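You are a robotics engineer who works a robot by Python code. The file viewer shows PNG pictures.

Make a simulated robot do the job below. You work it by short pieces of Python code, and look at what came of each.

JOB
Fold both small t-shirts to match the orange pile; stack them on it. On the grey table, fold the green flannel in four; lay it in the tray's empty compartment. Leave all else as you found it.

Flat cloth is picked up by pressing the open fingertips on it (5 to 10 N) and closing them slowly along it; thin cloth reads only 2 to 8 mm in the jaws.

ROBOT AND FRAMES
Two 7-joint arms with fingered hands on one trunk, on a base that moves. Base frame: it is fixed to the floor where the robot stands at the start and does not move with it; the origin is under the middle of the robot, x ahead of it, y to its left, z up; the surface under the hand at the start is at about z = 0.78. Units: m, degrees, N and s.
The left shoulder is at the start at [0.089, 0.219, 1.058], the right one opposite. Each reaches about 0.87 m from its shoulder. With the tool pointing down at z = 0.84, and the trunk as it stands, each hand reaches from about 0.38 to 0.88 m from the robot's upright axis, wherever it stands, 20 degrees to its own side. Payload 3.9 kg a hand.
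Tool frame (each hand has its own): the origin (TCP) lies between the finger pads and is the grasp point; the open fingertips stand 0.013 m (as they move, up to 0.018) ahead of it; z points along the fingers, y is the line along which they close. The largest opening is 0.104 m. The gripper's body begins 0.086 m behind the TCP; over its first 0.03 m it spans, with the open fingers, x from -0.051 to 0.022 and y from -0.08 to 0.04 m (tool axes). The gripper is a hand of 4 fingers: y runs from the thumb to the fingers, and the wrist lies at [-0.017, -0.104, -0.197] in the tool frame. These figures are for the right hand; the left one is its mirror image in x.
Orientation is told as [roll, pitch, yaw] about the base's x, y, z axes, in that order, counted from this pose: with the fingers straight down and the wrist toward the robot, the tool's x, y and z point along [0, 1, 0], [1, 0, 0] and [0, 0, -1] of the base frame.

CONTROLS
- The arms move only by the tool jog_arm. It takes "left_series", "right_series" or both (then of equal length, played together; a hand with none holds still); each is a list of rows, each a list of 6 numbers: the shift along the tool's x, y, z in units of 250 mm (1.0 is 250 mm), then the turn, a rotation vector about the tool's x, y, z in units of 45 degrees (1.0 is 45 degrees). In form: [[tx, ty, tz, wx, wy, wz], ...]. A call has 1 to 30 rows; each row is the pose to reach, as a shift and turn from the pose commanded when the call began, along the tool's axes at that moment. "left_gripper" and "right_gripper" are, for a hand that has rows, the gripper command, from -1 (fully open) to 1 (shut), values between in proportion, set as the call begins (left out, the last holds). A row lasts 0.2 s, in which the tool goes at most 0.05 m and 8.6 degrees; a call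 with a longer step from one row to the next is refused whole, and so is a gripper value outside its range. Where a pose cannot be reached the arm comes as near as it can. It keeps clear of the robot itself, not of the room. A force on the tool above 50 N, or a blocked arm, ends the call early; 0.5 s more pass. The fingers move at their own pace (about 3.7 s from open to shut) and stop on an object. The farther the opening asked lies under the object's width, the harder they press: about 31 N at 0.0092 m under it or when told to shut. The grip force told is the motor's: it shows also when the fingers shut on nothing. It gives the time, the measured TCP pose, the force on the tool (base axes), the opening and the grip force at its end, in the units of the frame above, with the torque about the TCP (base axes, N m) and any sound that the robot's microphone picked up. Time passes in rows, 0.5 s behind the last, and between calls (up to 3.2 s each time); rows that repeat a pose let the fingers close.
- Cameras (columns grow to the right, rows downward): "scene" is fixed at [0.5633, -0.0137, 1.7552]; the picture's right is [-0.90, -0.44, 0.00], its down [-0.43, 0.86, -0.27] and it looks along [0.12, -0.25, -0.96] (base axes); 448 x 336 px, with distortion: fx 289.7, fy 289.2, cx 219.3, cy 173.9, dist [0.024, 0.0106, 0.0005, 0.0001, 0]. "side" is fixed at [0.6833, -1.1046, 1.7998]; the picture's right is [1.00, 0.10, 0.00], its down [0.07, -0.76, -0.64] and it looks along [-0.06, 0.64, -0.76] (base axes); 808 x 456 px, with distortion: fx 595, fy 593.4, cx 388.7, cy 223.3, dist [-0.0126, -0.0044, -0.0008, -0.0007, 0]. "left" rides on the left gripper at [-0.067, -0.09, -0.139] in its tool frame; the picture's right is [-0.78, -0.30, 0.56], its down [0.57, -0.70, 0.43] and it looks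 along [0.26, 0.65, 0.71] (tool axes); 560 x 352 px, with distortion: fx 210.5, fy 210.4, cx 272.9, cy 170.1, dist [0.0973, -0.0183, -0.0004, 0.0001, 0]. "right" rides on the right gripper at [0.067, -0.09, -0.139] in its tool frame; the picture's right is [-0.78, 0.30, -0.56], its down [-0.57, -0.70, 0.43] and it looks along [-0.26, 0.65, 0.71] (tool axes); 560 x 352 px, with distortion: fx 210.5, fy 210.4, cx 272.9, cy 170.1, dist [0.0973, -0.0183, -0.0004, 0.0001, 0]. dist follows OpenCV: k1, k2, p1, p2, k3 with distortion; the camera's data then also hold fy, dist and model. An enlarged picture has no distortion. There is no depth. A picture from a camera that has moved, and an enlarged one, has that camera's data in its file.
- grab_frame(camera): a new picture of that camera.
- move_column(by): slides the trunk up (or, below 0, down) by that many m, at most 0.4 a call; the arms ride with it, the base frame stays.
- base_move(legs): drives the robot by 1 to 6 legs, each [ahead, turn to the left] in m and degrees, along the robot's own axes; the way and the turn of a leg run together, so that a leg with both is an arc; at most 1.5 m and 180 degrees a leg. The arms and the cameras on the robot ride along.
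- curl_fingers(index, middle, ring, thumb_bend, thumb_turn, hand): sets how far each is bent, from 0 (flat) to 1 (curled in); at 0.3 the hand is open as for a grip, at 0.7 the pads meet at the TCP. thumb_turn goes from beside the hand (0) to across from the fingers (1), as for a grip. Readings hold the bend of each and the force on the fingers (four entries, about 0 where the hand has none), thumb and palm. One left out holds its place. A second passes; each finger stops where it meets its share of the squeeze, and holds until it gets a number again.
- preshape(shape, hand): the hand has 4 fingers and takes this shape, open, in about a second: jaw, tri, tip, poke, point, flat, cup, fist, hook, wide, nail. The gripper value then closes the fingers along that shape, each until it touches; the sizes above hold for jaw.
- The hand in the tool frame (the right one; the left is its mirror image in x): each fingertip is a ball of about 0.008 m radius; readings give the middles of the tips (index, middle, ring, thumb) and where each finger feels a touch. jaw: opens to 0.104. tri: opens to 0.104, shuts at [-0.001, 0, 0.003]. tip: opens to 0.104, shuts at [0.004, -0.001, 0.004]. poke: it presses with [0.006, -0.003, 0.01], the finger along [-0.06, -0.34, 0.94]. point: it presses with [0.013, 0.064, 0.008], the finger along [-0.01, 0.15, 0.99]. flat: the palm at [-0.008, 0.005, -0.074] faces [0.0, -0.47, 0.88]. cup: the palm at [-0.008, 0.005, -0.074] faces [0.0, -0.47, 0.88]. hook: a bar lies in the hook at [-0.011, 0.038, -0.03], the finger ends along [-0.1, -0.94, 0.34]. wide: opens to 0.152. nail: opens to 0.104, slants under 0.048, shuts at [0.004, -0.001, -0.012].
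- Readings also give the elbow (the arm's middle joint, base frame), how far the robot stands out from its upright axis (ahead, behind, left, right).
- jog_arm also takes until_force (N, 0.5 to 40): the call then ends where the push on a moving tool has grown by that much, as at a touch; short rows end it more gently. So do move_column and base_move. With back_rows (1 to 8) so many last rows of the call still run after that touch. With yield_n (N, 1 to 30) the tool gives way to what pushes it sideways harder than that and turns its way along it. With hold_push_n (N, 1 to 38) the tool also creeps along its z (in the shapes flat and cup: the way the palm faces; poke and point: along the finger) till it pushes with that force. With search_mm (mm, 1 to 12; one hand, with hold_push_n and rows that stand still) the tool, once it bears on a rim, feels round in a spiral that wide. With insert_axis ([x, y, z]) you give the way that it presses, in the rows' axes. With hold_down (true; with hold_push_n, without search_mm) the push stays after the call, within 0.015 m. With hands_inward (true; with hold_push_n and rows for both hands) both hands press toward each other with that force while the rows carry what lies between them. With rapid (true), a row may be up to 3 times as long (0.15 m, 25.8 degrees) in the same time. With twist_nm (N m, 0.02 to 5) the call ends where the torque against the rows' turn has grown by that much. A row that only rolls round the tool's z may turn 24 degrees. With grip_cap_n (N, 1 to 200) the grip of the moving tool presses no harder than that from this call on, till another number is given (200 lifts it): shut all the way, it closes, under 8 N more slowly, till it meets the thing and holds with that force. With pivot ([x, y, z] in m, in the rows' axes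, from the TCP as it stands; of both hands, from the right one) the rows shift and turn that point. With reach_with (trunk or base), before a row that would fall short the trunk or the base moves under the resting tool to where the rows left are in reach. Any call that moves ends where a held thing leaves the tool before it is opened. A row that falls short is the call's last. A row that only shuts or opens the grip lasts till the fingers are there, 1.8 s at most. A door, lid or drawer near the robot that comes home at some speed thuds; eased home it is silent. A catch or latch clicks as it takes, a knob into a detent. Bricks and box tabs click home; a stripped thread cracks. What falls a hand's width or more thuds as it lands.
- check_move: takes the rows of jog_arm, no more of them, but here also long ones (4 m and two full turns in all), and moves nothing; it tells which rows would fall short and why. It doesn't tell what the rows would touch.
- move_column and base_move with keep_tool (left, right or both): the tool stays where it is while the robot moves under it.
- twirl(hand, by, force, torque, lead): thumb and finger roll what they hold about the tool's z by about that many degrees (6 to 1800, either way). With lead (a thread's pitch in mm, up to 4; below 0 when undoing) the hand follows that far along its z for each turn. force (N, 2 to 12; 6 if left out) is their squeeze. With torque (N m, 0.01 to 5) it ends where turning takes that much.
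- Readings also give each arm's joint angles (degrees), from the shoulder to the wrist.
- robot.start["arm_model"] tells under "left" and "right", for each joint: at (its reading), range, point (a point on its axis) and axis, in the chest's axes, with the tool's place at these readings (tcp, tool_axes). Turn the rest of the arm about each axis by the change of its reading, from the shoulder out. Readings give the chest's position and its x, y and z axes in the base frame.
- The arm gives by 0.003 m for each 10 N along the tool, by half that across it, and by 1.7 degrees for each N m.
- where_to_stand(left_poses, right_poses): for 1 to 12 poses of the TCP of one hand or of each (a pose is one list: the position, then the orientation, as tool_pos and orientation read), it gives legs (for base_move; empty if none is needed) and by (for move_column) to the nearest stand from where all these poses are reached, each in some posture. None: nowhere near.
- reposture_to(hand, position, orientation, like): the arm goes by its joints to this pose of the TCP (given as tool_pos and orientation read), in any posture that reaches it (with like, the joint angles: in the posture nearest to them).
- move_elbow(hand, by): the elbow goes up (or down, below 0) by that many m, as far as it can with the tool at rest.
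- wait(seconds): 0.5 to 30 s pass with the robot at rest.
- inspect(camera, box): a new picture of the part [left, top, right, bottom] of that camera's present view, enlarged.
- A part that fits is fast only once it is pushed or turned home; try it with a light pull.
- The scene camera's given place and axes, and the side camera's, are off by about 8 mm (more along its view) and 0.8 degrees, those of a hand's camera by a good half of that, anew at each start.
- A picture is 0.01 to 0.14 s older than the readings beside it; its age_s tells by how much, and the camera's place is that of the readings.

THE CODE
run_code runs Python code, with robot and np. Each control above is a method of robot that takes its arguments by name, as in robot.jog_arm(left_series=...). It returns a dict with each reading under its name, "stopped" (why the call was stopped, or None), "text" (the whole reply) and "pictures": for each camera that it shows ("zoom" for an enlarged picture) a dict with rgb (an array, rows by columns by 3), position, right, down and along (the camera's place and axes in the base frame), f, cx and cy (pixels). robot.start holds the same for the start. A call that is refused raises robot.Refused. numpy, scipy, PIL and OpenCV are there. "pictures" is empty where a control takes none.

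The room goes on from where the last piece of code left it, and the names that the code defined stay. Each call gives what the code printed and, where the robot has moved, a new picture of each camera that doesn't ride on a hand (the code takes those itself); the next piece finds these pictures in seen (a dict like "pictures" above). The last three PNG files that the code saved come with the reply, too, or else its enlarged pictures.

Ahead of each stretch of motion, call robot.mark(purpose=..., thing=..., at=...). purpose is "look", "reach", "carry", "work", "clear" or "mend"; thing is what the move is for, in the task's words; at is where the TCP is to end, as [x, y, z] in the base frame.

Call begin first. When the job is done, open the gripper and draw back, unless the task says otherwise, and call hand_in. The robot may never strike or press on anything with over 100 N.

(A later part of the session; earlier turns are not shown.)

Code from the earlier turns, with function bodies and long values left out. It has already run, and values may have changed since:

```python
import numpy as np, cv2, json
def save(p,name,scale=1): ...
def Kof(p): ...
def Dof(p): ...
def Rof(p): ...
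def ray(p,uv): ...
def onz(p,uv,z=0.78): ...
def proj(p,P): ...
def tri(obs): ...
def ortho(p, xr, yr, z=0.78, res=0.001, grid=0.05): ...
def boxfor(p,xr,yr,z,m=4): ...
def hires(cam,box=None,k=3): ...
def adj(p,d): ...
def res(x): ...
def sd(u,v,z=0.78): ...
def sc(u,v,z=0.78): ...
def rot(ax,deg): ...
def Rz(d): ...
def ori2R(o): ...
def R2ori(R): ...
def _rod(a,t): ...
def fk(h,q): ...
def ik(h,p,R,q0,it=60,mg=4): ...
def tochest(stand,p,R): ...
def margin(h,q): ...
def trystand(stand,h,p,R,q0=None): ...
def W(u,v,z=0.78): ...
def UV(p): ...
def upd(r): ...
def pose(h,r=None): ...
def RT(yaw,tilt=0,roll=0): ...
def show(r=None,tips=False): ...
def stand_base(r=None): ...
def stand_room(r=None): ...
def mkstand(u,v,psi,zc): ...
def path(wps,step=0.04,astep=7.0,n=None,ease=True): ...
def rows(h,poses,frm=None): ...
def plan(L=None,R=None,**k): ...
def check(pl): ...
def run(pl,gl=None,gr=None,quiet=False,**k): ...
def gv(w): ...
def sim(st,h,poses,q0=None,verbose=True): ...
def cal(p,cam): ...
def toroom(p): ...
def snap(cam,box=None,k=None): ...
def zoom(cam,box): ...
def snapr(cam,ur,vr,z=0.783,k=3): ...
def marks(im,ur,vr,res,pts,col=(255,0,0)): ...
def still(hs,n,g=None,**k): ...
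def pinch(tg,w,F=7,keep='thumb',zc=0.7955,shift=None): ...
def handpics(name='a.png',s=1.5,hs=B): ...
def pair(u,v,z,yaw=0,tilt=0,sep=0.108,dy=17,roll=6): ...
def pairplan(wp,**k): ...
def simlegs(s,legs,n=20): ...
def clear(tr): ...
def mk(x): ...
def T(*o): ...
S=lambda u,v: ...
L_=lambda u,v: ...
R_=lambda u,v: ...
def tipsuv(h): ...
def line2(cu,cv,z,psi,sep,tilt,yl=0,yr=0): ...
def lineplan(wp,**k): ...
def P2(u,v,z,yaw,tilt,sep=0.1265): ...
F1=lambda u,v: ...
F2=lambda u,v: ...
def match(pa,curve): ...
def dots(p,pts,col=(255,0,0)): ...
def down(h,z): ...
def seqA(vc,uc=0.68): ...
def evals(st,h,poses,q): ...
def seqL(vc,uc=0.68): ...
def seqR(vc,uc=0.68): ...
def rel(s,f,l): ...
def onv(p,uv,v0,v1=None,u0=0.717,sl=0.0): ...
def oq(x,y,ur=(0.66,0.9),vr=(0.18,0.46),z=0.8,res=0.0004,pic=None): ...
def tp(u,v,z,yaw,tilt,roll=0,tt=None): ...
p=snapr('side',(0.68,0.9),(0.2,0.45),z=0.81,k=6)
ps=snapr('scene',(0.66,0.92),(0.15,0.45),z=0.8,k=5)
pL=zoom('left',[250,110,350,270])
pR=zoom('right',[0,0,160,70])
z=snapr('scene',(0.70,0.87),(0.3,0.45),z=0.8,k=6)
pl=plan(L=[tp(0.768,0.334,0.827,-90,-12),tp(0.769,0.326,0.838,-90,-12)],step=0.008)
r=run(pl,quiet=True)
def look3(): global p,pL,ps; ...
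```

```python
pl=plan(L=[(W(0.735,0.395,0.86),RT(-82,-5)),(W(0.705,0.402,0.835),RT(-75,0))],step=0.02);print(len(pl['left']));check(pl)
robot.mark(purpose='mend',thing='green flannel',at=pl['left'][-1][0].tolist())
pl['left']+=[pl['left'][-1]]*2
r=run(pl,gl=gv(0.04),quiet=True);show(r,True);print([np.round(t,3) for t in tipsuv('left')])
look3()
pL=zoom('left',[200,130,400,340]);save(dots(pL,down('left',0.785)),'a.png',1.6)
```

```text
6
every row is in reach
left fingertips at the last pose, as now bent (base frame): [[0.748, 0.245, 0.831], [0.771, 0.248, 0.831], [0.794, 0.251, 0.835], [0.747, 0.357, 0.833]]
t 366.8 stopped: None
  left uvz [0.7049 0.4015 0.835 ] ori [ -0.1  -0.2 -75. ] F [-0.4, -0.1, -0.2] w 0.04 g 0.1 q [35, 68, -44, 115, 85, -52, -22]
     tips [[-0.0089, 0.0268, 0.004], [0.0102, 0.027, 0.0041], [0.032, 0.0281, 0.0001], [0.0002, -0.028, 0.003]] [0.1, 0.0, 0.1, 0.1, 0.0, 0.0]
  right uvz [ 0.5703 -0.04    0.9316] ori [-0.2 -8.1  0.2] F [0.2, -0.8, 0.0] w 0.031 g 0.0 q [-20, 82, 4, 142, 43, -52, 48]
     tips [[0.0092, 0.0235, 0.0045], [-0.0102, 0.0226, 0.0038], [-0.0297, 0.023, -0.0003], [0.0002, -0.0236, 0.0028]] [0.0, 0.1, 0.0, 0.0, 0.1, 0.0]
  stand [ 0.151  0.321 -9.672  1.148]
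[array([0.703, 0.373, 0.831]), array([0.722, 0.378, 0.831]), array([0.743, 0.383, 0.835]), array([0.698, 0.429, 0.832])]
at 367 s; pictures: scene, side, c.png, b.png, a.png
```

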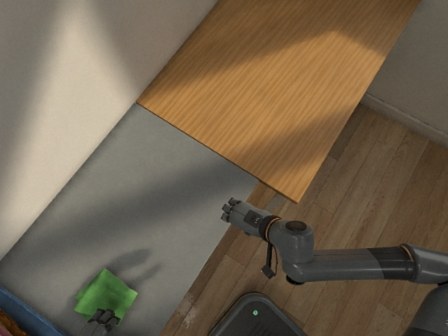

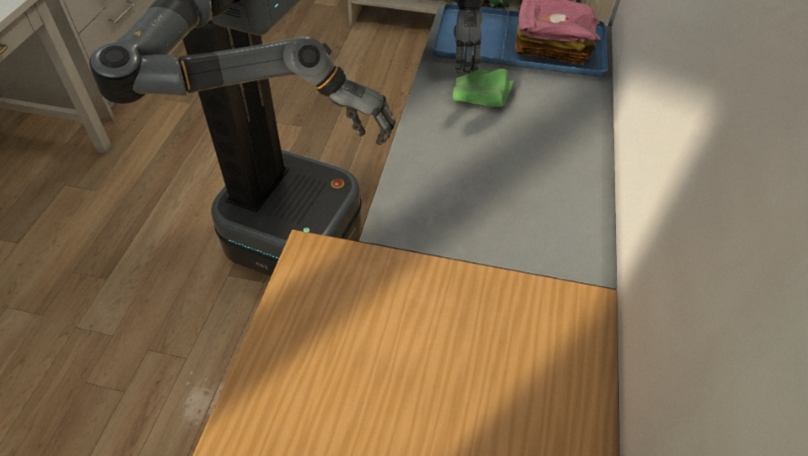

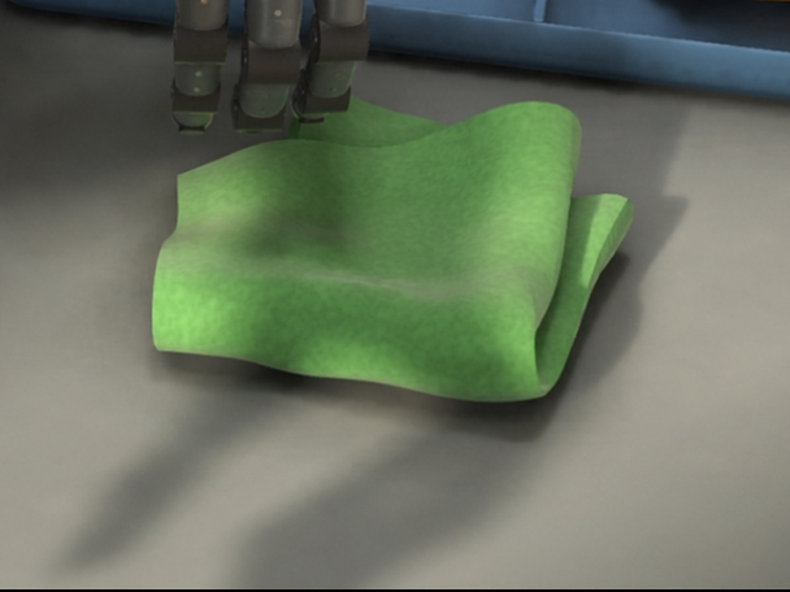

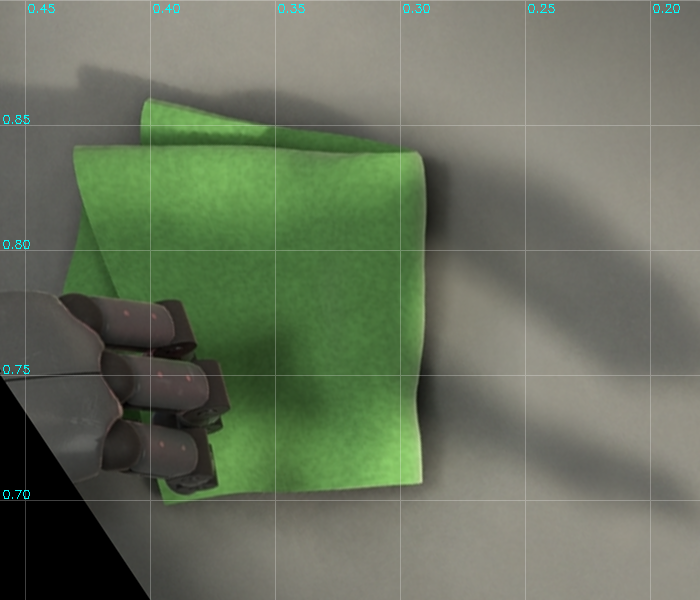

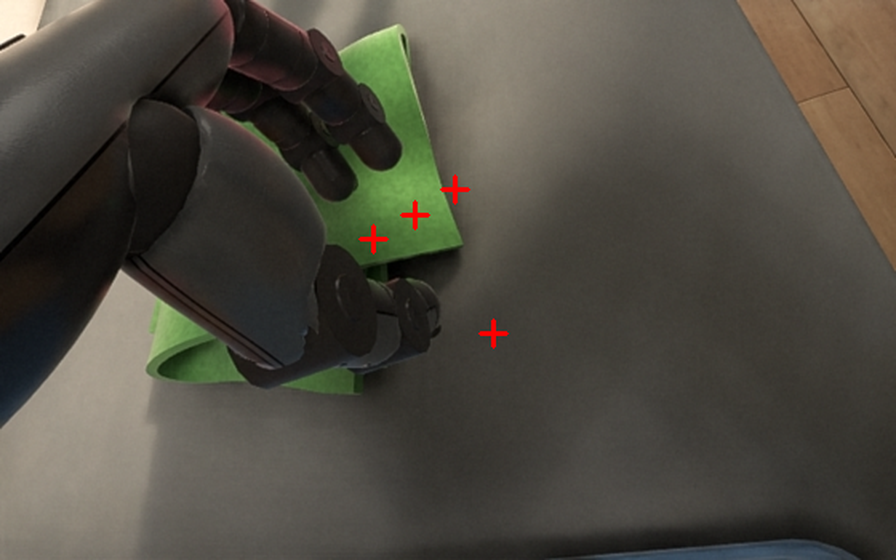

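```python
k_=1.3
c=T((p,(178/k_,176/k_)),(ps,oq(165,503)));print('top corner',c)
print('left cam at that z',onz(pL,(462/1.6,245/1.6),c[0][2]),'3-way',T((p,(178/k_,176/k_)),(ps,oq(165,503)),(pL,(462/1.6,245/1.6))))
print('inner corner',onz(pL,(360/1.6,392/1.6),0.8),'edge of lower',onz(pL,(387/1.6,270/1.6),0.79),'top edge',onz(pL,(380/1.6,265/1.6),0.81))
print('loop end',T((p,(572/k_,112/k_)),(ps,oq(75,148))),'near fold',T((p,(156/k_,330/k_)),(ps,oq(421,482))))
z=zoom('left',[260,200,400,330]);save(z['rgb'],'a.png',1.6)
z=zoom('right',[0,0,140,60]);save(z['rgb'],'b.png',1.6)
```

```text
top corner (array([0.7  , 0.399, 0.784]), array([0.0006, 0.0006]))
left cam at that z [0.70448027 0.39547116 0.784     ] 3-way (array([0.701, 0.397, 0.787]), array([0.0017, 0.0012, 0.0018]))
inner corner [0.74331901 0.44121749 0.8       ] edge of lower [0.73452918 0.39877481 0.79      ] top edge [0.724862  0.4042845 0.81     ]
loop end (array([0.835, 0.423, 0.818]), array([0.0008, 0.0008])) near fold (array([0.708, 0.292, 0.797]), array([0.0002, 0.0002]))
at 367 s; pictures: a.png, b.png
```

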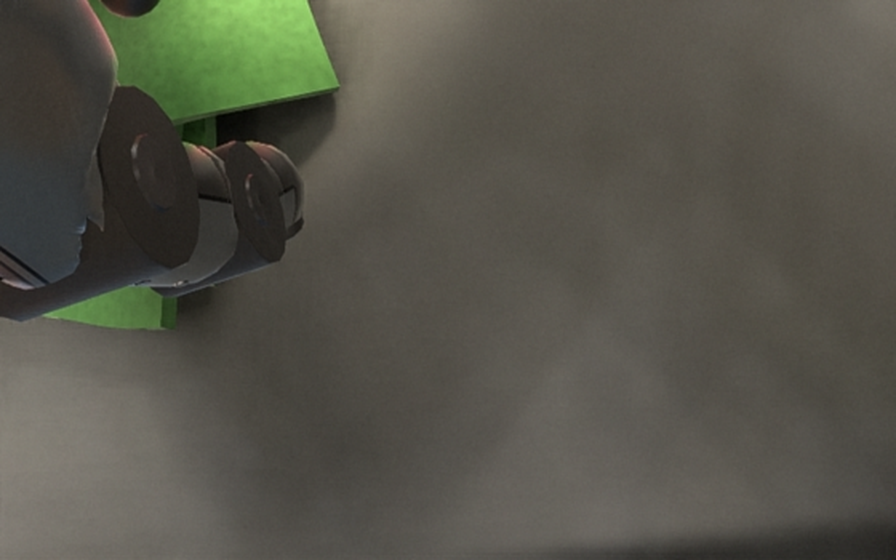

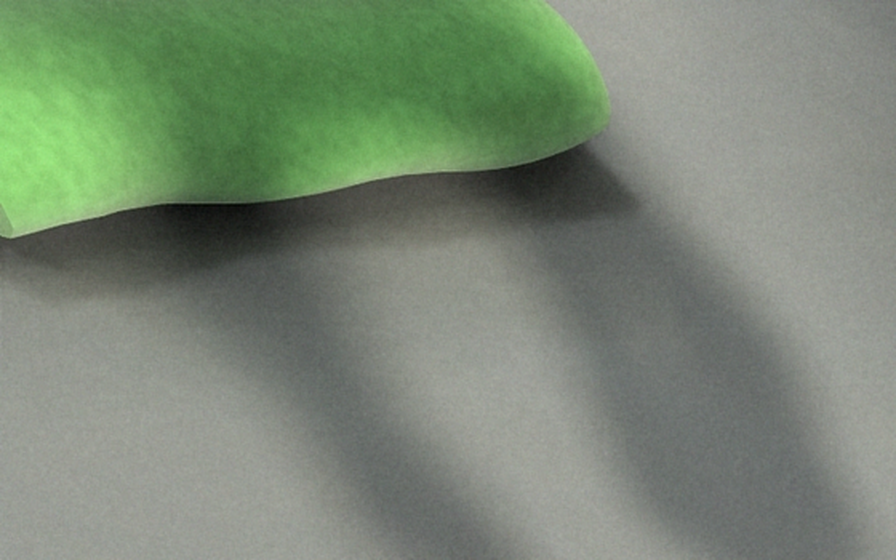

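```python
Rc=RT(-88,5,8)
robot.mark(purpose='mend',thing='green flannel',at=W(0.716,0.382,0.797).tolist())
pl=path({'left':[pose('left'),(W(0.716,0.401,0.812),Rc),(W(0.716,0.401,0.803),Rc)]},step=0.015,ease=False)
r=run(pl,quiet=True)
pl=path({'left':[pose('left'),(W(0.716,0.401,0.798),Rc)]},n=2,ease=False);pl['left']+=[pl['left'][-1]]*3
r=run(pl,hold_push_n=6,quiet=True);show(r,True);print([np.round(t,3) for t in tipsuv('left')])
z=zoom('left',[230,160,370,300]);save(z['rgb'],'a.png',1.6)
p=snapr('side',(0.68,0.8),(0.34,0.45),z=0.8,k=6);save(p['rgb'],'c.png',1.8)
```

```text
t 369.0 stopped: None
  left uvz [0.7166 0.4009 0.7978] ori [  8.4  -5.2 -87.8] F [0.0, 0.4, 5.1] w 0.0403 g 0.1 q [32, 66, -45, 109, 91, -46, -46]
     tips [[-0.0089, 0.0268, 0.004], [0.0102, 0.027, 0.0041], [0.032, 0.0281, 0.0001], [0.0002, -0.028, 0.003]] [0.0, 0.0, 0.0, 0.0, 0.0, 0.1]
  right uvz [ 0.5696 -0.0402  0.9319] ori [-0.1 -8.2  0.2] F [0.2, -0.8, 0.1] w 0.031 g 0.1 q [-20, 82, 5, 142, 43, -52, 48]
     tips [[0.0092, 0.0235, 0.0045], [-0.0102, 0.0226, 0.0038], [-0.0297, 0.023, -0.0003], [0.0002, -0.0236, 0.0028]] [0.0, 0.1, 0.1, 0.0, 0.0, 0.0]
  stand [ 0.15   0.321 -9.665  1.147]
[array([0.709, 0.373, 0.795]), array([0.728, 0.374, 0.798]), array([0.749, 0.375, 0.805]), array([0.716, 0.429, 0.792])]
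at 369 s; pictures: scene, side, a.png, c.png
```

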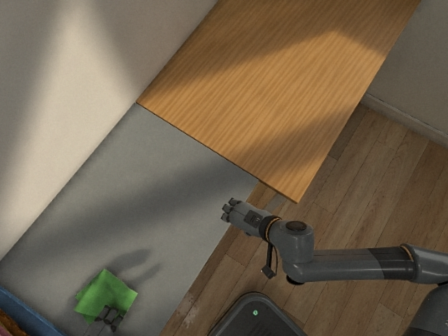

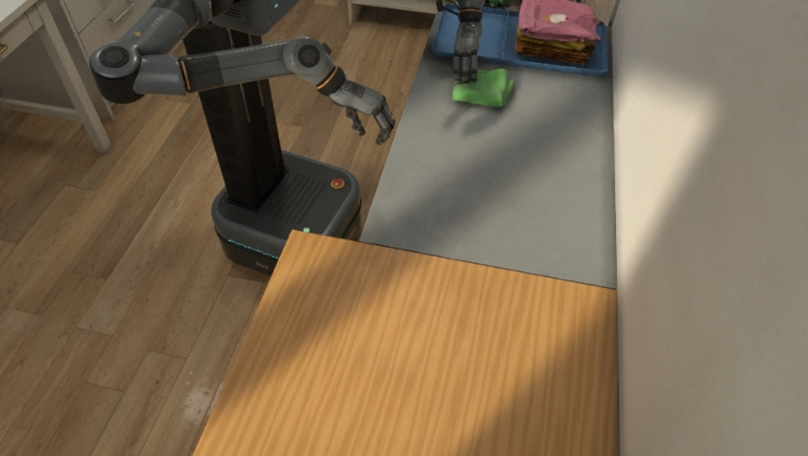

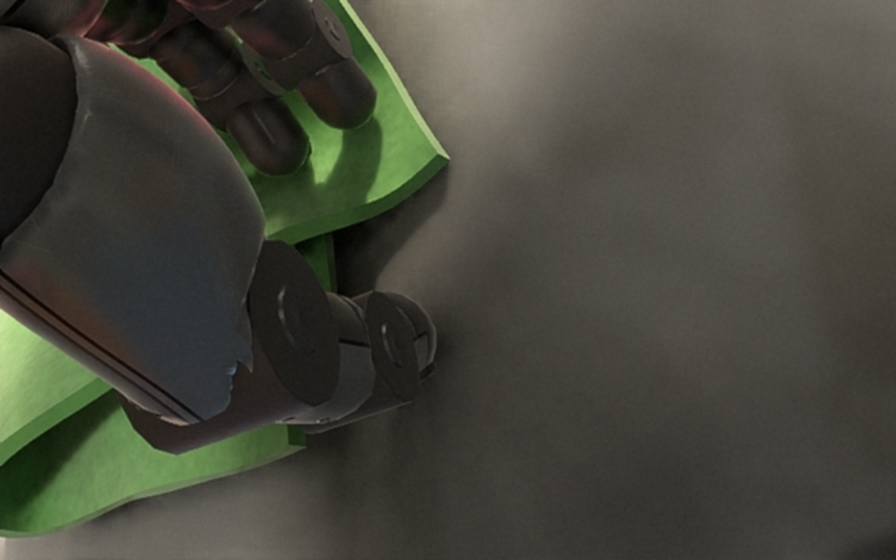

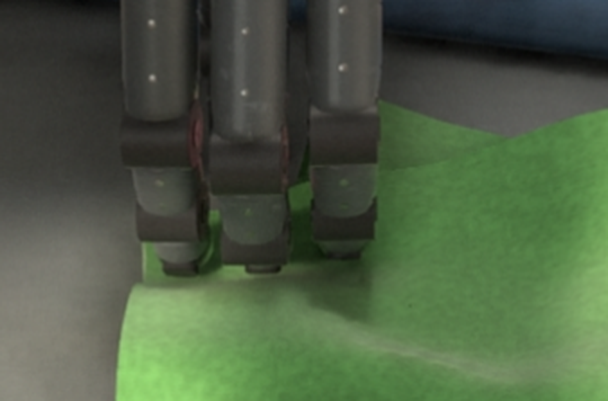

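```python
w=0.04;nr=8
ser=[[0,w/2*min(1,(i+1)/nr)/0.25,0.0015*min(1,(i+1)/nr)/0.25,0,0,0] for i in range(nr+2)]
r=upd(robot.jog_arm(left_series=ser,left_gripper=1.0,hold_push_n=6));show(r,True)
z=zoom('left',[230,160,370,300]);save(z['rgb'],'a.png',1.6)
p=snapr('side',(0.68,0.8),(0.34,0.45),z=0.8,k=6);save(p['rgb'],'c.png',1.8)
ps=snapr('scene',(0.66,0.92),(0.15,0.46),z=0.8,k=5);save(ortho(ps,(0.66,0.9),(0.18,0.46),z=0.8,res=0.0004),'b.png',1)
```

```text
t 371.5 stopped: None
  left uvz [0.717  0.3796 0.7992] ori [  8.5  -5.1 -87.9] F [-0.6, -2.0, 7.4] w 0.0 g 15.3 q [34, 63, -47, 109, 87, -46, -43]
     tips [[-0.0065, -0.0008, 0.0025], [0.0112, 0.006, 0.0041], [0.0295, 0.0006, 0.0005], [0.0006, -0.0091, 0.0046]] [0.1, 0.0, 0.0, 0.1, 0.0, 0.0]
  right uvz [ 0.5695 -0.0404  0.9319] ori [-0.1 -8.2  0.2] F [0.2, -0.8, 0.1] w 0.031 g 0.1 q [-20, 82, 5, 142, 43, -52, 48]
     tips [[0.0092, 0.0235, 0.0045], [-0.0102, 0.0226, 0.0038], [-0.0297, 0.023, -0.0003], [0.0002, -0.0236, 0.0028]] [0.1, 0.0, 0.0, 0.1, 0.0, 0.0]
  stand [ 0.15   0.321 -9.671  1.147]
at 372 s; pictures: scene, side, a.png, c.png, b.png
```

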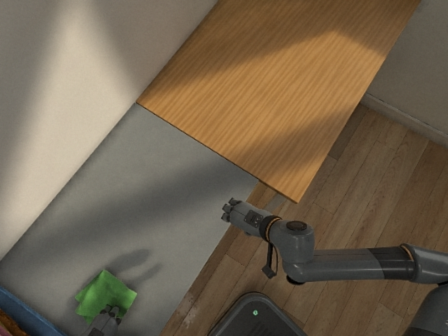

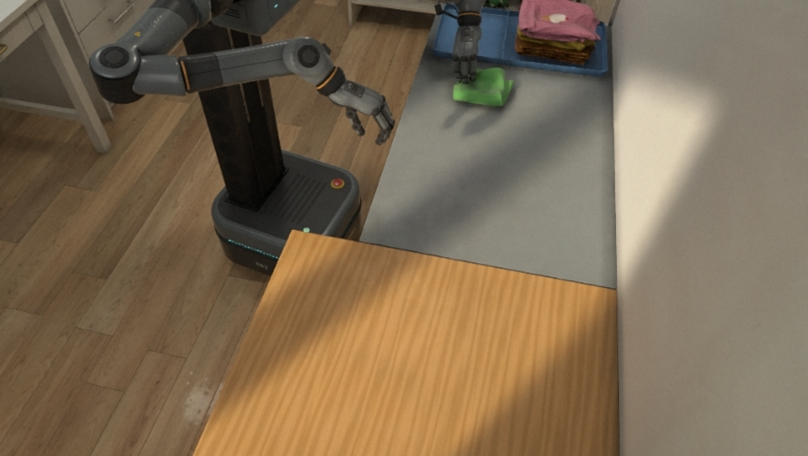

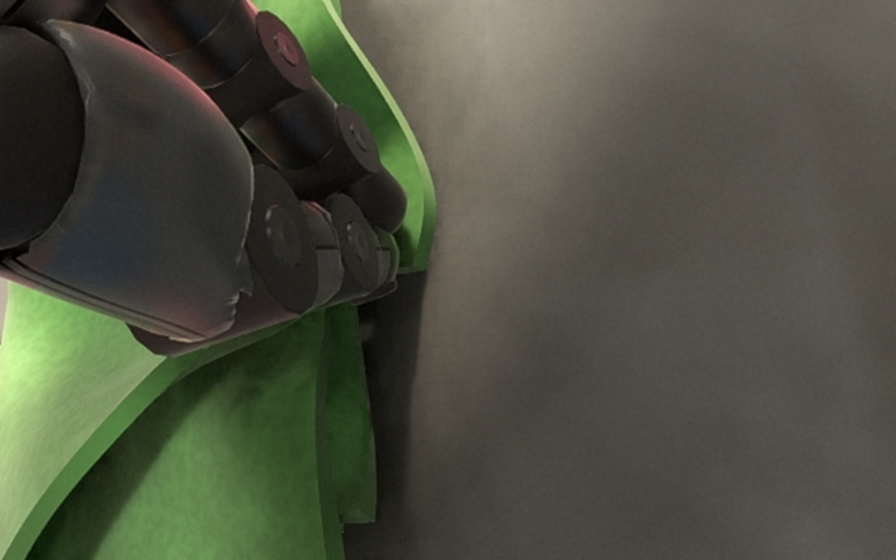

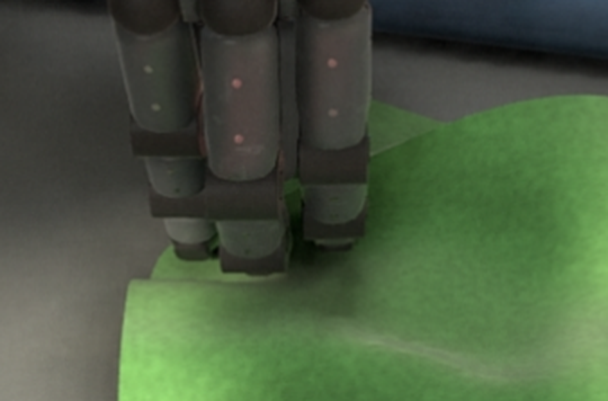

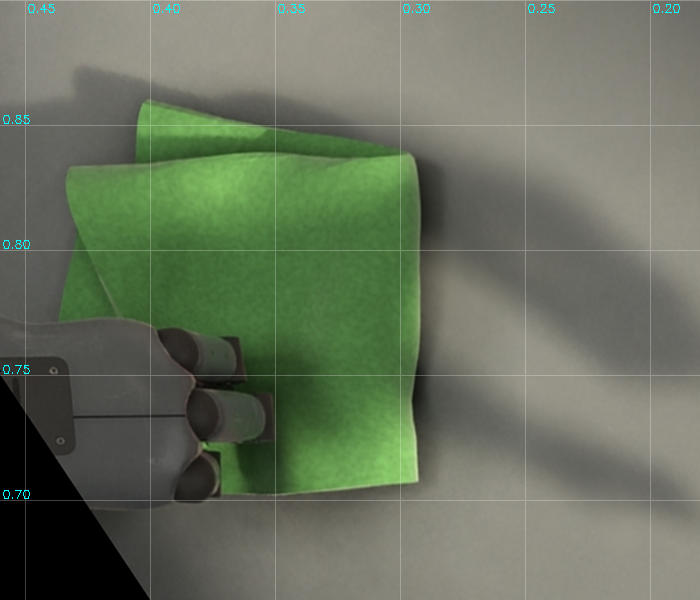

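```python
robot.mark(purpose='mend',thing='green flannel',at=W(0.751,0.415,0.825).tolist())
pl=plan(L=[(W(0.719,0.382,0.818),RT(-89,7,6)),(W(0.735,0.398,0.832),RT(-94,12,3)),(W(0.751,0.414,0.826),RT(-100,17,0))],step=0.012);print(len(pl['left']))
r=run(pl,quiet=True);show(r,True)
z=zoom('left',[220,120,400,320]);save(z['rgb'],'a.png',1.6)
p=snapr('side',(0.68,0.9),(0.26,0.47),z=0.81,k=6);save(p['rgb'],'c.png',1.3)
ps=snapr('scene',(0.66,0.92),(0.15,0.46),z=0.8,k=5);save(ortho(ps,(0.66,0.9),(0.18,0.46),z=0.8,res=0.0004),'b.png',1)
```

```text
8
t 373.8 stopped: None
  left uvz [0.7508 0.4149 0.8223] ori [ -0.5 -16.8 -99.9] F [-0.7, 0.0, -0.2] w 0.0 g 14.9 q [39, 54, -36, 81, 117, -73, -75]
     tips [[-0.0065, -0.0008, 0.0025], [0.0112, 0.006, 0.0041], [0.0287, 0.0002, 0.0002], [0.0006, -0.0091, 0.0046]] [0.0, 0.0, 0.1, 0.0, 0.1, 0.0]
  right uvz [ 0.57   -0.0401  0.9318] ori [-0.1 -8.1  0.2] F [0.1, -0.7, 0.1] w 0.031 g 0.0 q [-20, 82, 5, 142, 43, -52, 48]
     tips [[0.0092, 0.0235, 0.0045], [-0.0102, 0.0226, 0.0038], [-0.0297, 0.023, -0.0003], [0.0002, -0.0236, 0.0028]] [0.0, 0.0, 0.0, 0.0, 0.1, 0.0]
  stand [ 0.151  0.321 -9.672  1.147]
at 374 s; pictures: scene, side, a.png, c.png, b.png
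```

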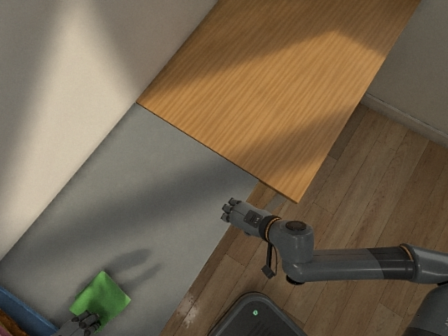

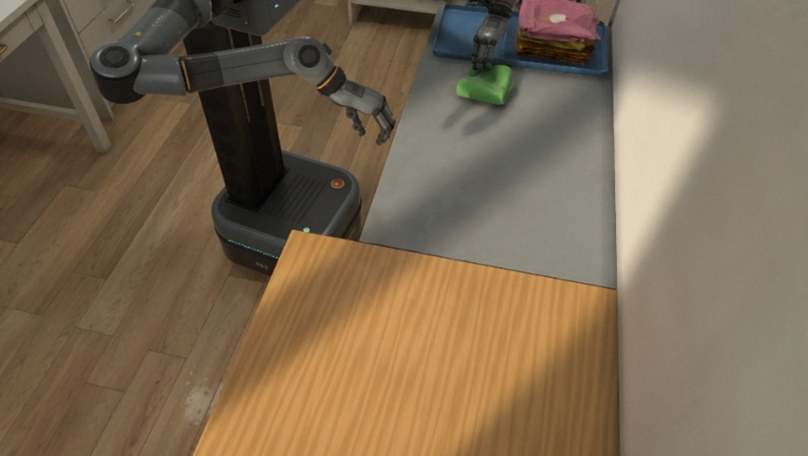

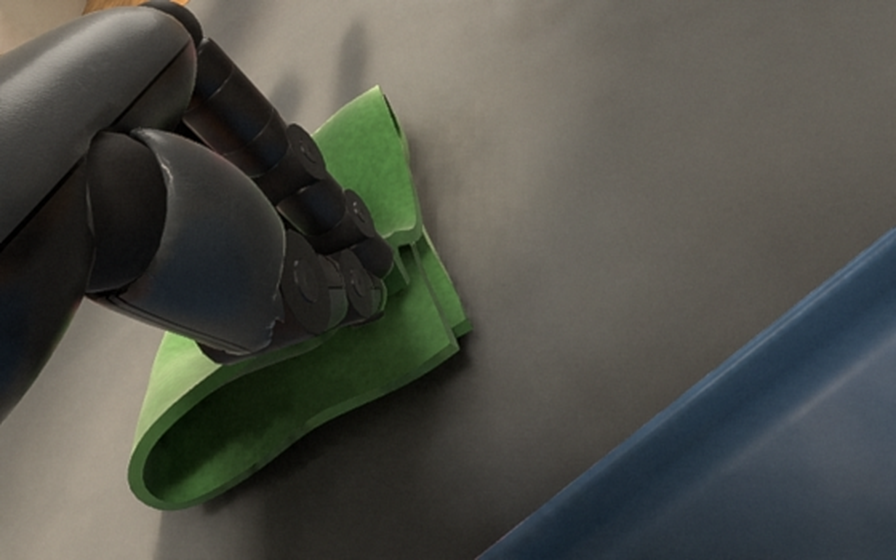

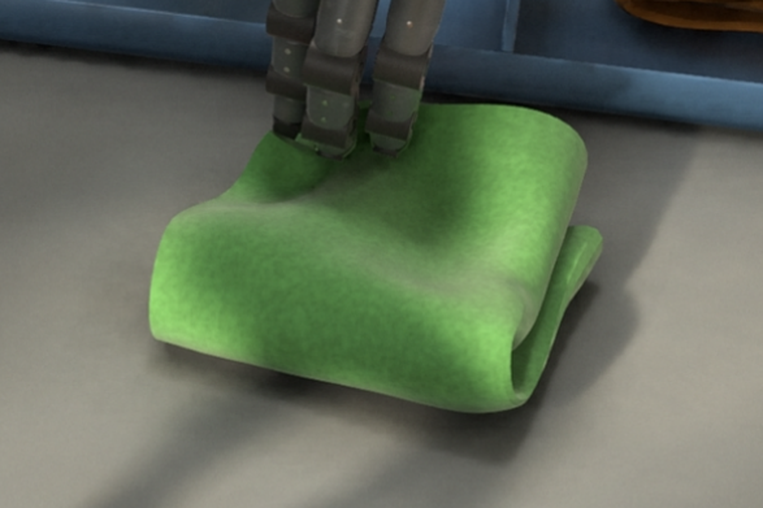

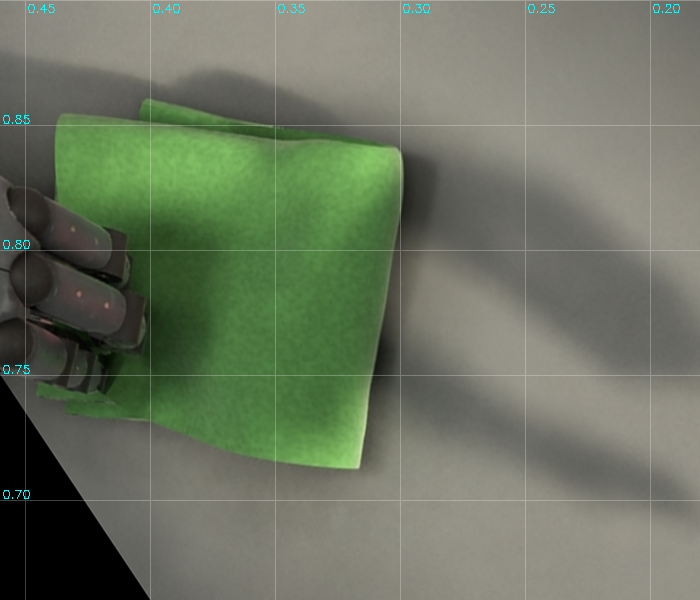

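```python
robot.mark(purpose='clear',thing='green flannel',at=W(0.755,0.44,0.87).tolist())
p1=plan(L=[(W(0.752,0.411,0.828),RT(-102,16))],n=4,ease=False)
p2=path({'left':[p1['left'][-1],(W(0.756,0.435,0.828),RT(-102,10)),(W(0.759,0.453,0.836),RT(-101,6)),(W(0.762,0.44,0.875),RT(-100,2))]},step=0.02)
r=run({'left':p1['left']+p2['left']},gl=gv(0.028),quiet=True);show(r,True)
z=zoom('left',[220,100,400,300]);save(z['rgb'],'a.png',1.6)
p=snapr('side',(0.68,0.9),(0.26,0.47),z=0.81,k=6);save(p['rgb'],'c.png',1.3)
ps=snapr('scene',(0.66,0.92),(0.15,0.46),z=0.8,k=5);save(ortho(ps,(0.66,0.9),(0.18,0.46),z=0.8,res=0.0004),'b.png',1)
```

```text
t 376.3 stopped: None
  left uvz [0.763  0.4404 0.8745] ori [-1.000e-01 -2.000e+00 -1.002e+02] F [-0.5, 0.0, -0.2] w 0.029 g 0.1 q [47, 60, -41, 88, 108, -76, -63]
     tips [[-0.0089, 0.0223, 0.0038], [0.0105, 0.0213, 0.0038], [0.0309, 0.0224, 0.0004], [-0.0002, -0.0235, 0.0038]] [0.1, 0.1, 0.1, 0.0, 0.1, 0.0]
  right uvz [ 0.5701 -0.0402  0.9317] ori [-0.1 -8.1  0.2] F [0.2, -0.8, 0.2] w 0.031 g 0.0 q [-20, 82, 4, 142, 43, -52, 48]
     tips [[0.0092, 0.0235, 0.0045], [-0.0102, 0.0226, 0.0038], [-0.0297, 0.023, -0.0003], [0.0002, -0.0236, 0.0028]] [0.1, 0.0, 0.0, 0.0, 0.1, 0.1]
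  stand [ 0.151  0.321 -9.672  1.148]
at 376 s; pictures: scene, side, a.png, c.png, b.png
```

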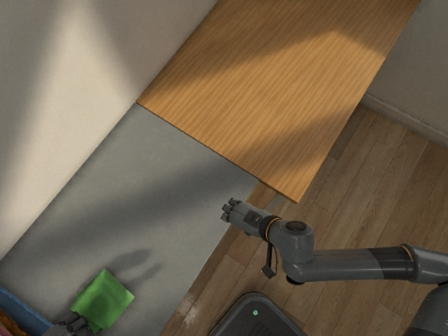

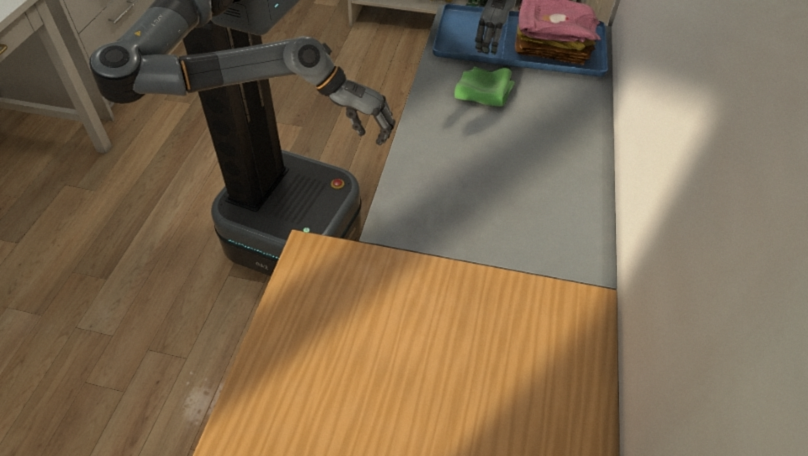

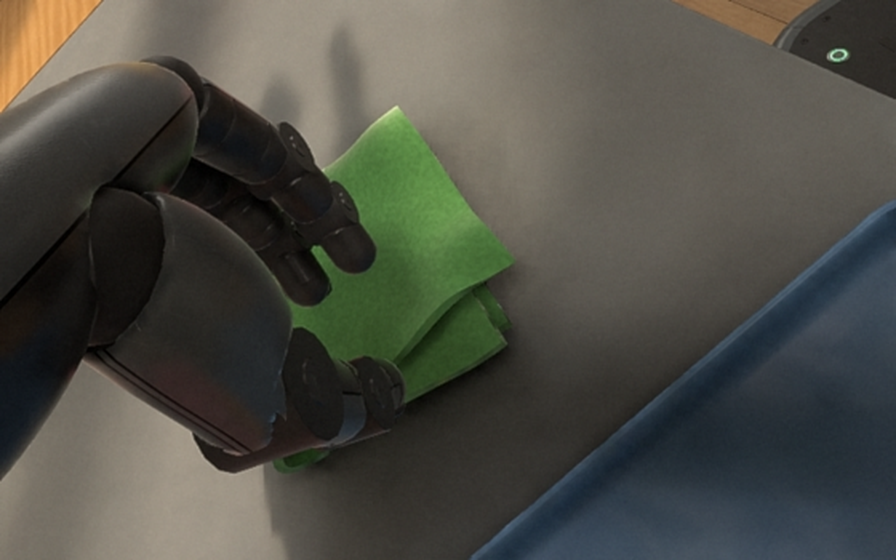

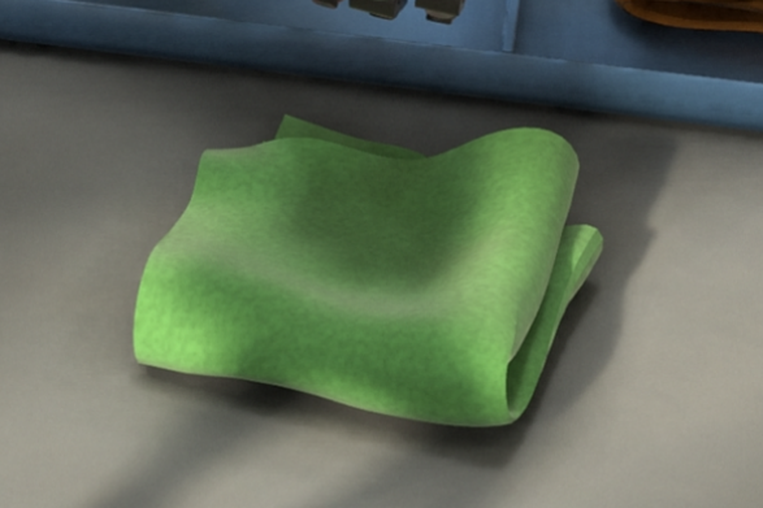

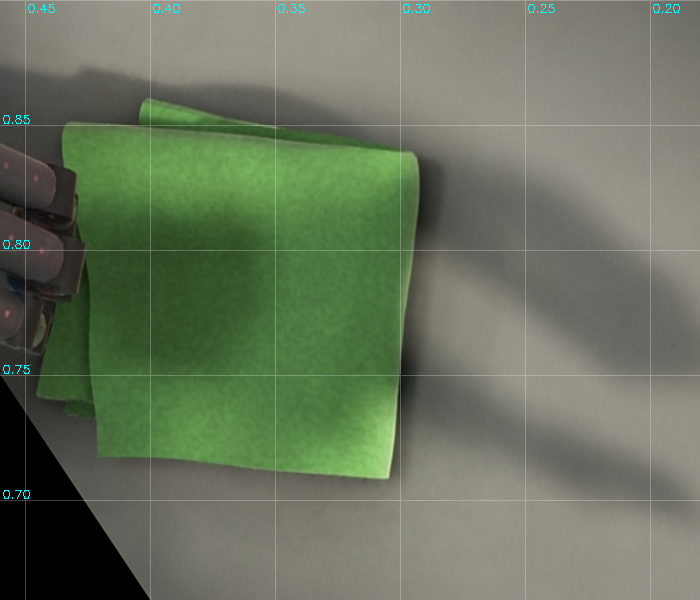

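```python
Rp=RT(-99,-9)
robot.mark(purpose='reach',thing='green flannel',at=W(0.776,0.305,0.798).tolist())
pl=plan(L=[(W(0.772,0.345,0.868),RT(-99,-5)),(W(0.776,0.306,0.83),Rp)],step=0.028);print(len(pl['left']))
st=stand_base();_=sim(st,'left',[(W(0.776,0.305,0.798),Rp),(W(0.77,0.38,0.92),RT(-97,-12)),(W(0.72,0.66,0.925),RT(-90,-15)),(W(0.712,0.63,0.85),RT(-90,-22)),(W(0.712,0.59,0.808),RT(-90,-25)),(W(0.712,0.55,0.85),RT(-90,-15))])
r=run(pl,gl=gv(0.042),quiet=True);show(r,True);print([np.round(t,3) for t in tipsuv('left')])
pL=zoom('left',[200,110,420,330]);save(dots(pL,down('left',0.797)),'a.png',1.6)
p=snapr('side',(0.68,0.9),(0.24,0.45),z=0.81,k=6);save(dots(p,down('left',0.782)),'c.png',1.3)
```

```text
8
   left [0.78 0.3  0.8 ] [ 58  38 -57  76  89 -69 -49] err 0.0 0.0 m 46 elb [0.53 0.6  1.05]
   left [0.77 0.38 0.92] [ 66  58 -57  91 101 -76 -44] err 0.0 0.0 m 39 elb [0.53 0.67 1.13]
   left [0.72 0.66 0.92] [ 40  92 -40  98 115 -77 -66] err 0.0 0.0 m 38 elb [0.39 0.79 1.18]
   left [0.71 0.63 0.85] [ 39  86 -47 104 100 -71 -56] err 0.0 0.0 m 40 elb [0.41 0.78 1.15]
   left [0.71 0.59 0.81] [ 42  79 -55 105  91 -68 -49] err 0.0 0.0 m 39 elb [0.43 0.77 1.12]
   left [0.71 0.55 0.85] [ 40  80 -47 107 101 -68 -50] err 0.0 0.0 m 37 elb [0.43 0.77 1.13]
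t 378.2 stopped: None
  left uvz [0.7755 0.3054 0.8304] ori [  0.    9.2 -98.9] F [-0.1, 0.1, 0.0] w 0.0414 g 0.0 q [59, 40, -56, 80, 90, -72, -47]
     tips [[-0.0097, 0.0301, 0.0048], [0.0106, 0.029, 0.0045], [0.0324, 0.0289, 0.001], [0.0003, -0.0306, 0.0025]] [0.0, 0.0, 0.0, 0.0, 0.0, 0.1]
  right uvz [ 0.5702 -0.0403  0.9317] ori [-0.1 -8.1  0.2] F [0.0, -1.0, 0.1] w 0.031 g 0.0 q [-20, 82, 4, 142, 43, -52, 48]
     tips [[0.0092, 0.0235, 0.0045], [-0.0102, 0.0226, 0.0038], [-0.0297, 0.023, -0.0003], [0.0002, -0.0236, 0.0028]] [0.0, 0.0, 0.0, 0.0, 0.0, 0.1]
  stand [ 0.151  0.321 -9.665  1.148]
[array([0.761, 0.278, 0.821]), array([0.782, 0.276, 0.821]), array([0.803, 0.272, 0.825]), array([0.781, 0.336, 0.833])]
at 378 s; pictures: scene, side, a.png, c.png
```

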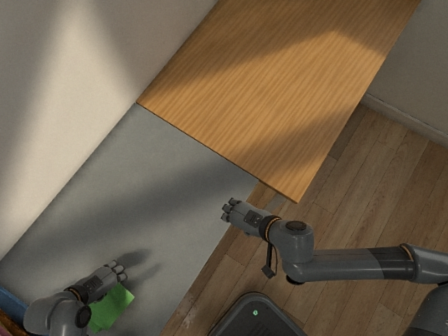

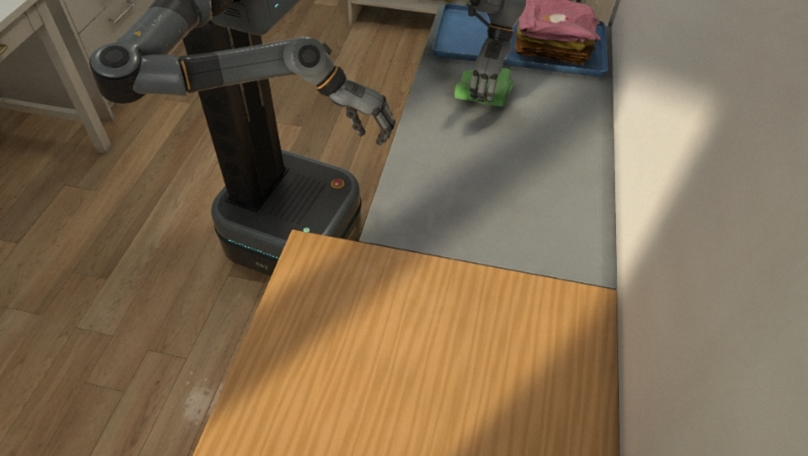

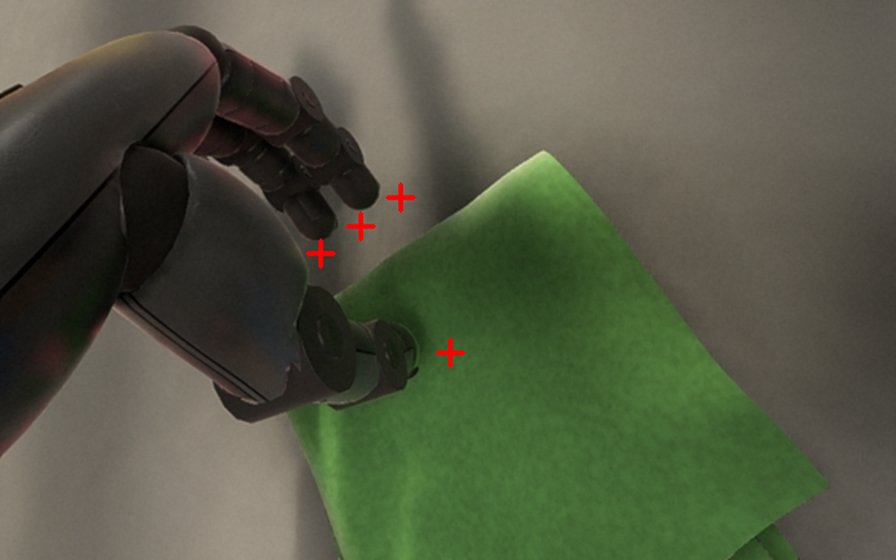

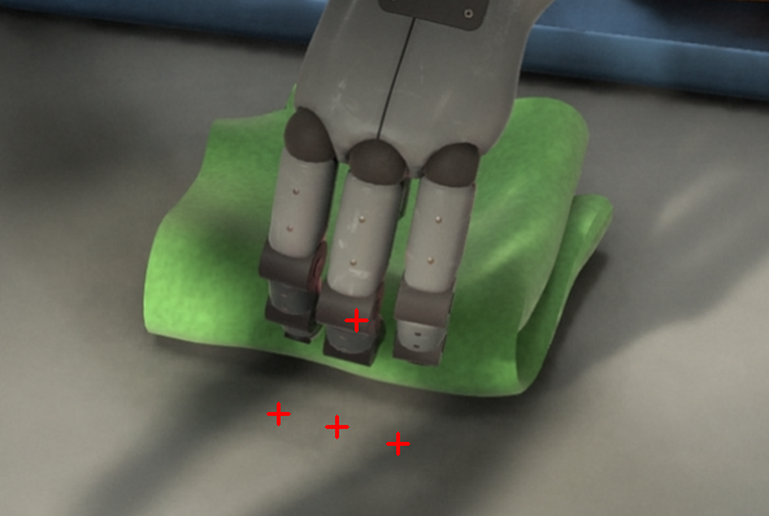

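```python
robot.mark(purpose='reach',thing='green flannel',at=W(0.779,0.329,0.8).tolist())
pl=path({'left':[pose('left'),(W(0.776,0.309,0.802),Rp)]},n=3,ease=False);pl['left']+=[pl['left'][-1]]*3
r=run(pl,hold_push_n=8,quiet=True);show(r,True);print([np.round(t,3) for t in tipsuv('left')])
zt=tipsuv('left')[0][2]
z=zoom('left',[210,130,390,290]);save(z['rgb'],'b.png',1.4)
if zt<0.7925:
    w=0.042;nr=8
    ser=[[0,-w/2*min(1,(i+1)/nr)/0.25,0.003*min(1,(i+1)/nr)/0.25,0,0,0] for i in range(nr+3)]
    r=upd(robot.jog_arm(left_series=ser,left_gripper=1.0,hold_push_n=8));show(r,True)
z=zoom('left',[210,120,430,330]);save(z['rgb'],'a.png',1.6)
p=snapr('side',(0.68,0.9),(0.24,0.45),z=0.81,k=6);save(p['rgb'],'c.png',1.3)
```

```text
t 379.8 stopped: None
  left uvz [0.7758 0.3088 0.7978] ori [  0.1   8.7 -98.9] F [-0.7, -0.2, 10.6] w 0.0418 g 0.1 q [57, 38, -56, 76, 89, -69, -50]
     tips [[-0.0093, 0.0276, 0.0034], [0.0106, 0.029, 0.0045], [0.0324, 0.0289, 0.001], [0.0003, -0.0306, 0.0025]] [5.3, 0.1, 0.0, 0.0, 0.1, 0.0]
  right uvz [ 0.5691 -0.0407  0.9324] ori [-0.1 -8.2  0.2] F [-0.1, -0.8, 0.2] w 0.031 g 0.1 q [-20, 82, 4, 142, 43, -52, 47]
     tips [[0.0092, 0.0235, 0.0045], [-0.0102, 0.0226, 0.0038], [-0.0297, 0.023, -0.0003], [0.0002, -0.0236, 0.0028]] [0.0, 0.0, 0.0, 0.1, 0.0, 0.0]
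  stand [ 0.149  0.321 -9.665  1.148]
[array([0.763, 0.284, 0.79 ]), array([0.782, 0.279, 0.789]), array([0.803, 0.276, 0.792]), array([0.781, 0.339, 0.8  ])]
t 382.8 stopped: None
  left uvz [0.7797 0.3327 0.7977] ori [  0.1   9.1 -98.8] F [-0.8, 2.0, 9.1] w 0.0022 g 15.2 q [56, 41, -55, 77, 90, -70, -52]
     tips [[-0.0071, 0.0001, 0.003], [0.0111, 0.0016, 0.004], [0.0299, 0.0004, 0.001], [0.0022, -0.0241, 0.0028]] [0.1, 0.0, 0.1, 0.1, 0.0, 0.0]
  right uvz [ 0.5696 -0.0401  0.9324] ori [-0.2 -8.2  0.3] F [0.1, -0.8, 0.3] w 0.031 g 0.1 q [-20, 82, 5, 142, 43, -52, 47]
     tips [[0.0092, 0.0235, 0.0045], [-0.0102, 0.0226, 0.0038], [-0.0297, 0.023, -0.0003], [0.0002, -0.0236, 0.0028]] [0.0, 0.1, 0.0, 0.1, 0.0, 0.1]
  stand [ 0.15   0.321 -9.618  1.148]
at 383 s; pictures: scene, side, b.png, a.png, c.png
```

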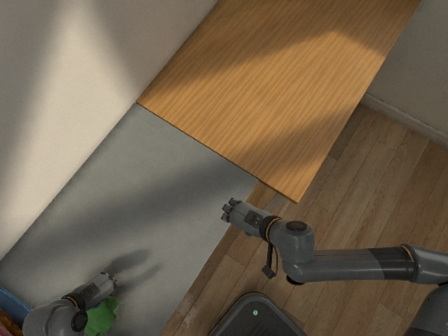

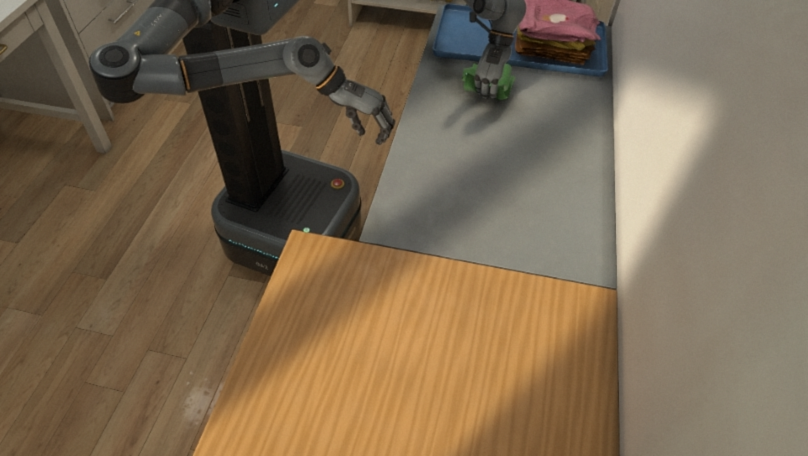

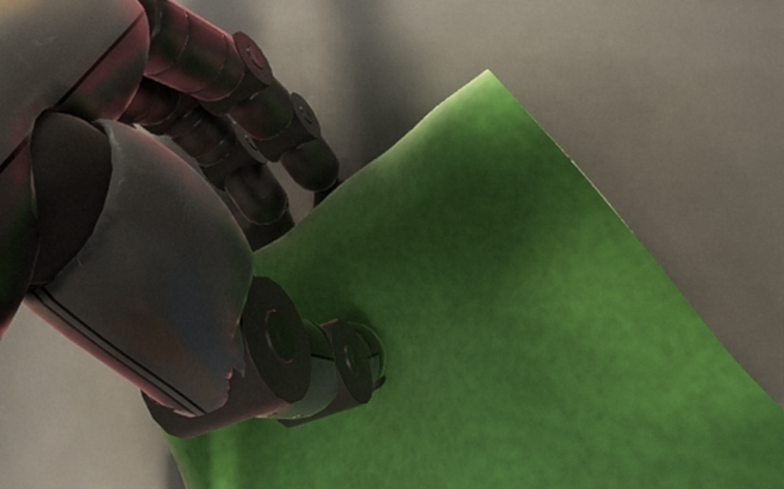

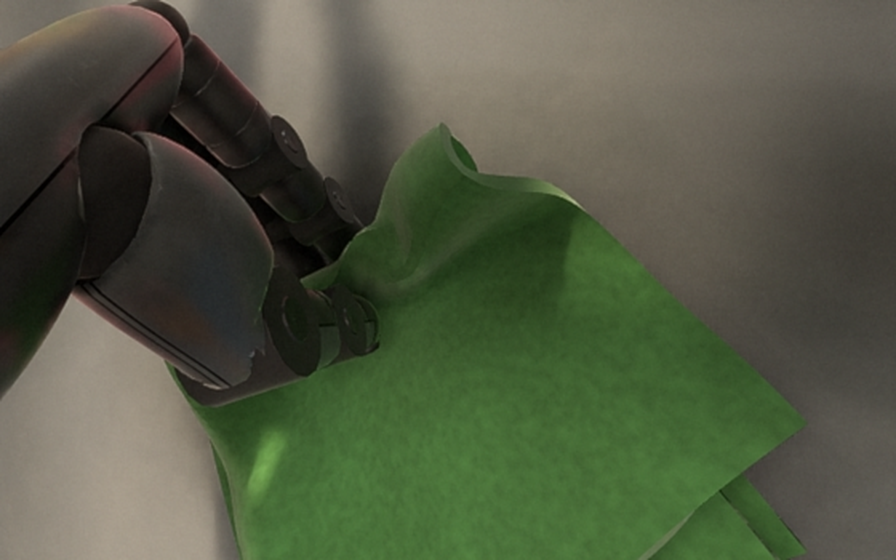

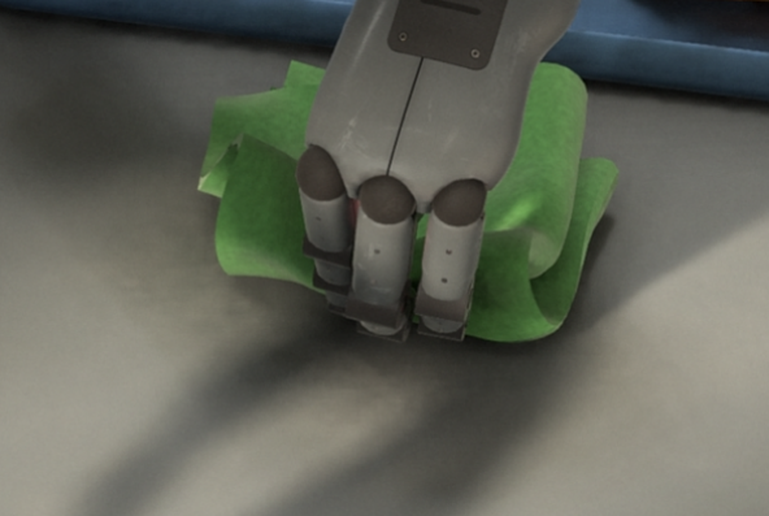

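```python
robot.mark(purpose='carry',thing='green flannel',at=W(0.77,0.42,0.93).tolist())
pl=plan(L=[(W(0.781,0.343,0.835),RT(-99,-10)),(W(0.779,0.375,0.895),RT(-97,-11)),(W(0.768,0.42,0.93),RT(-95,-12))],step=0.025);print(len(pl['left']))
r=run(pl,quiet=True);show(r,True)
pL=snap('left');save(pL['rgb'],'a.png',2)
p=snapr('side',(0.68,0.88),(0.36,0.5),z=0.88,k=6);save(p['rgb'],'c.png',1.5)
ps=snapr('scene',(0.66,0.9),(0.33,0.5),z=0.85,k=5);save(ps['rgb'],'b.png',1.5)
```

```text
9
t 385.0 stopped: None
  left uvz [0.7691 0.4202 0.9244] ori [ -0.2  11.3 -95.2] F [-0.1, -0.3, -0.5] w 0.0 g 14.5 q [57, 60, -46, 93, 98, -81, -45]
     tips [[-0.0069, 0.0013, 0.0039], [0.0108, 0.0008, 0.0048], [0.0299, 0.0004, 0.001], [0.002, -0.0206, 0.003]] [0.0, 0.0, 0.0, 0.0, 0.0, 0.0]
  right uvz [ 0.5705 -0.0405  0.932 ] ori [-0.1 -8.1  0.2] F [0.0, -0.9, 0.0] w 0.031 g 0.0 q [-20, 82, 5, 142, 43, -52, 47]
     tips [[0.0092, 0.0235, 0.0045], [-0.0102, 0.0226, 0.0038], [-0.0297, 0.023, -0.0003], [0.0002, -0.0236, 0.0028]] [0.0, 0.0, 0.0, 0.0, 0.0, 0.0]
  stand [ 0.151  0.321 -9.66   1.147]
at 386 s; pictures: scene, side, a.png, c.png, b.png
```

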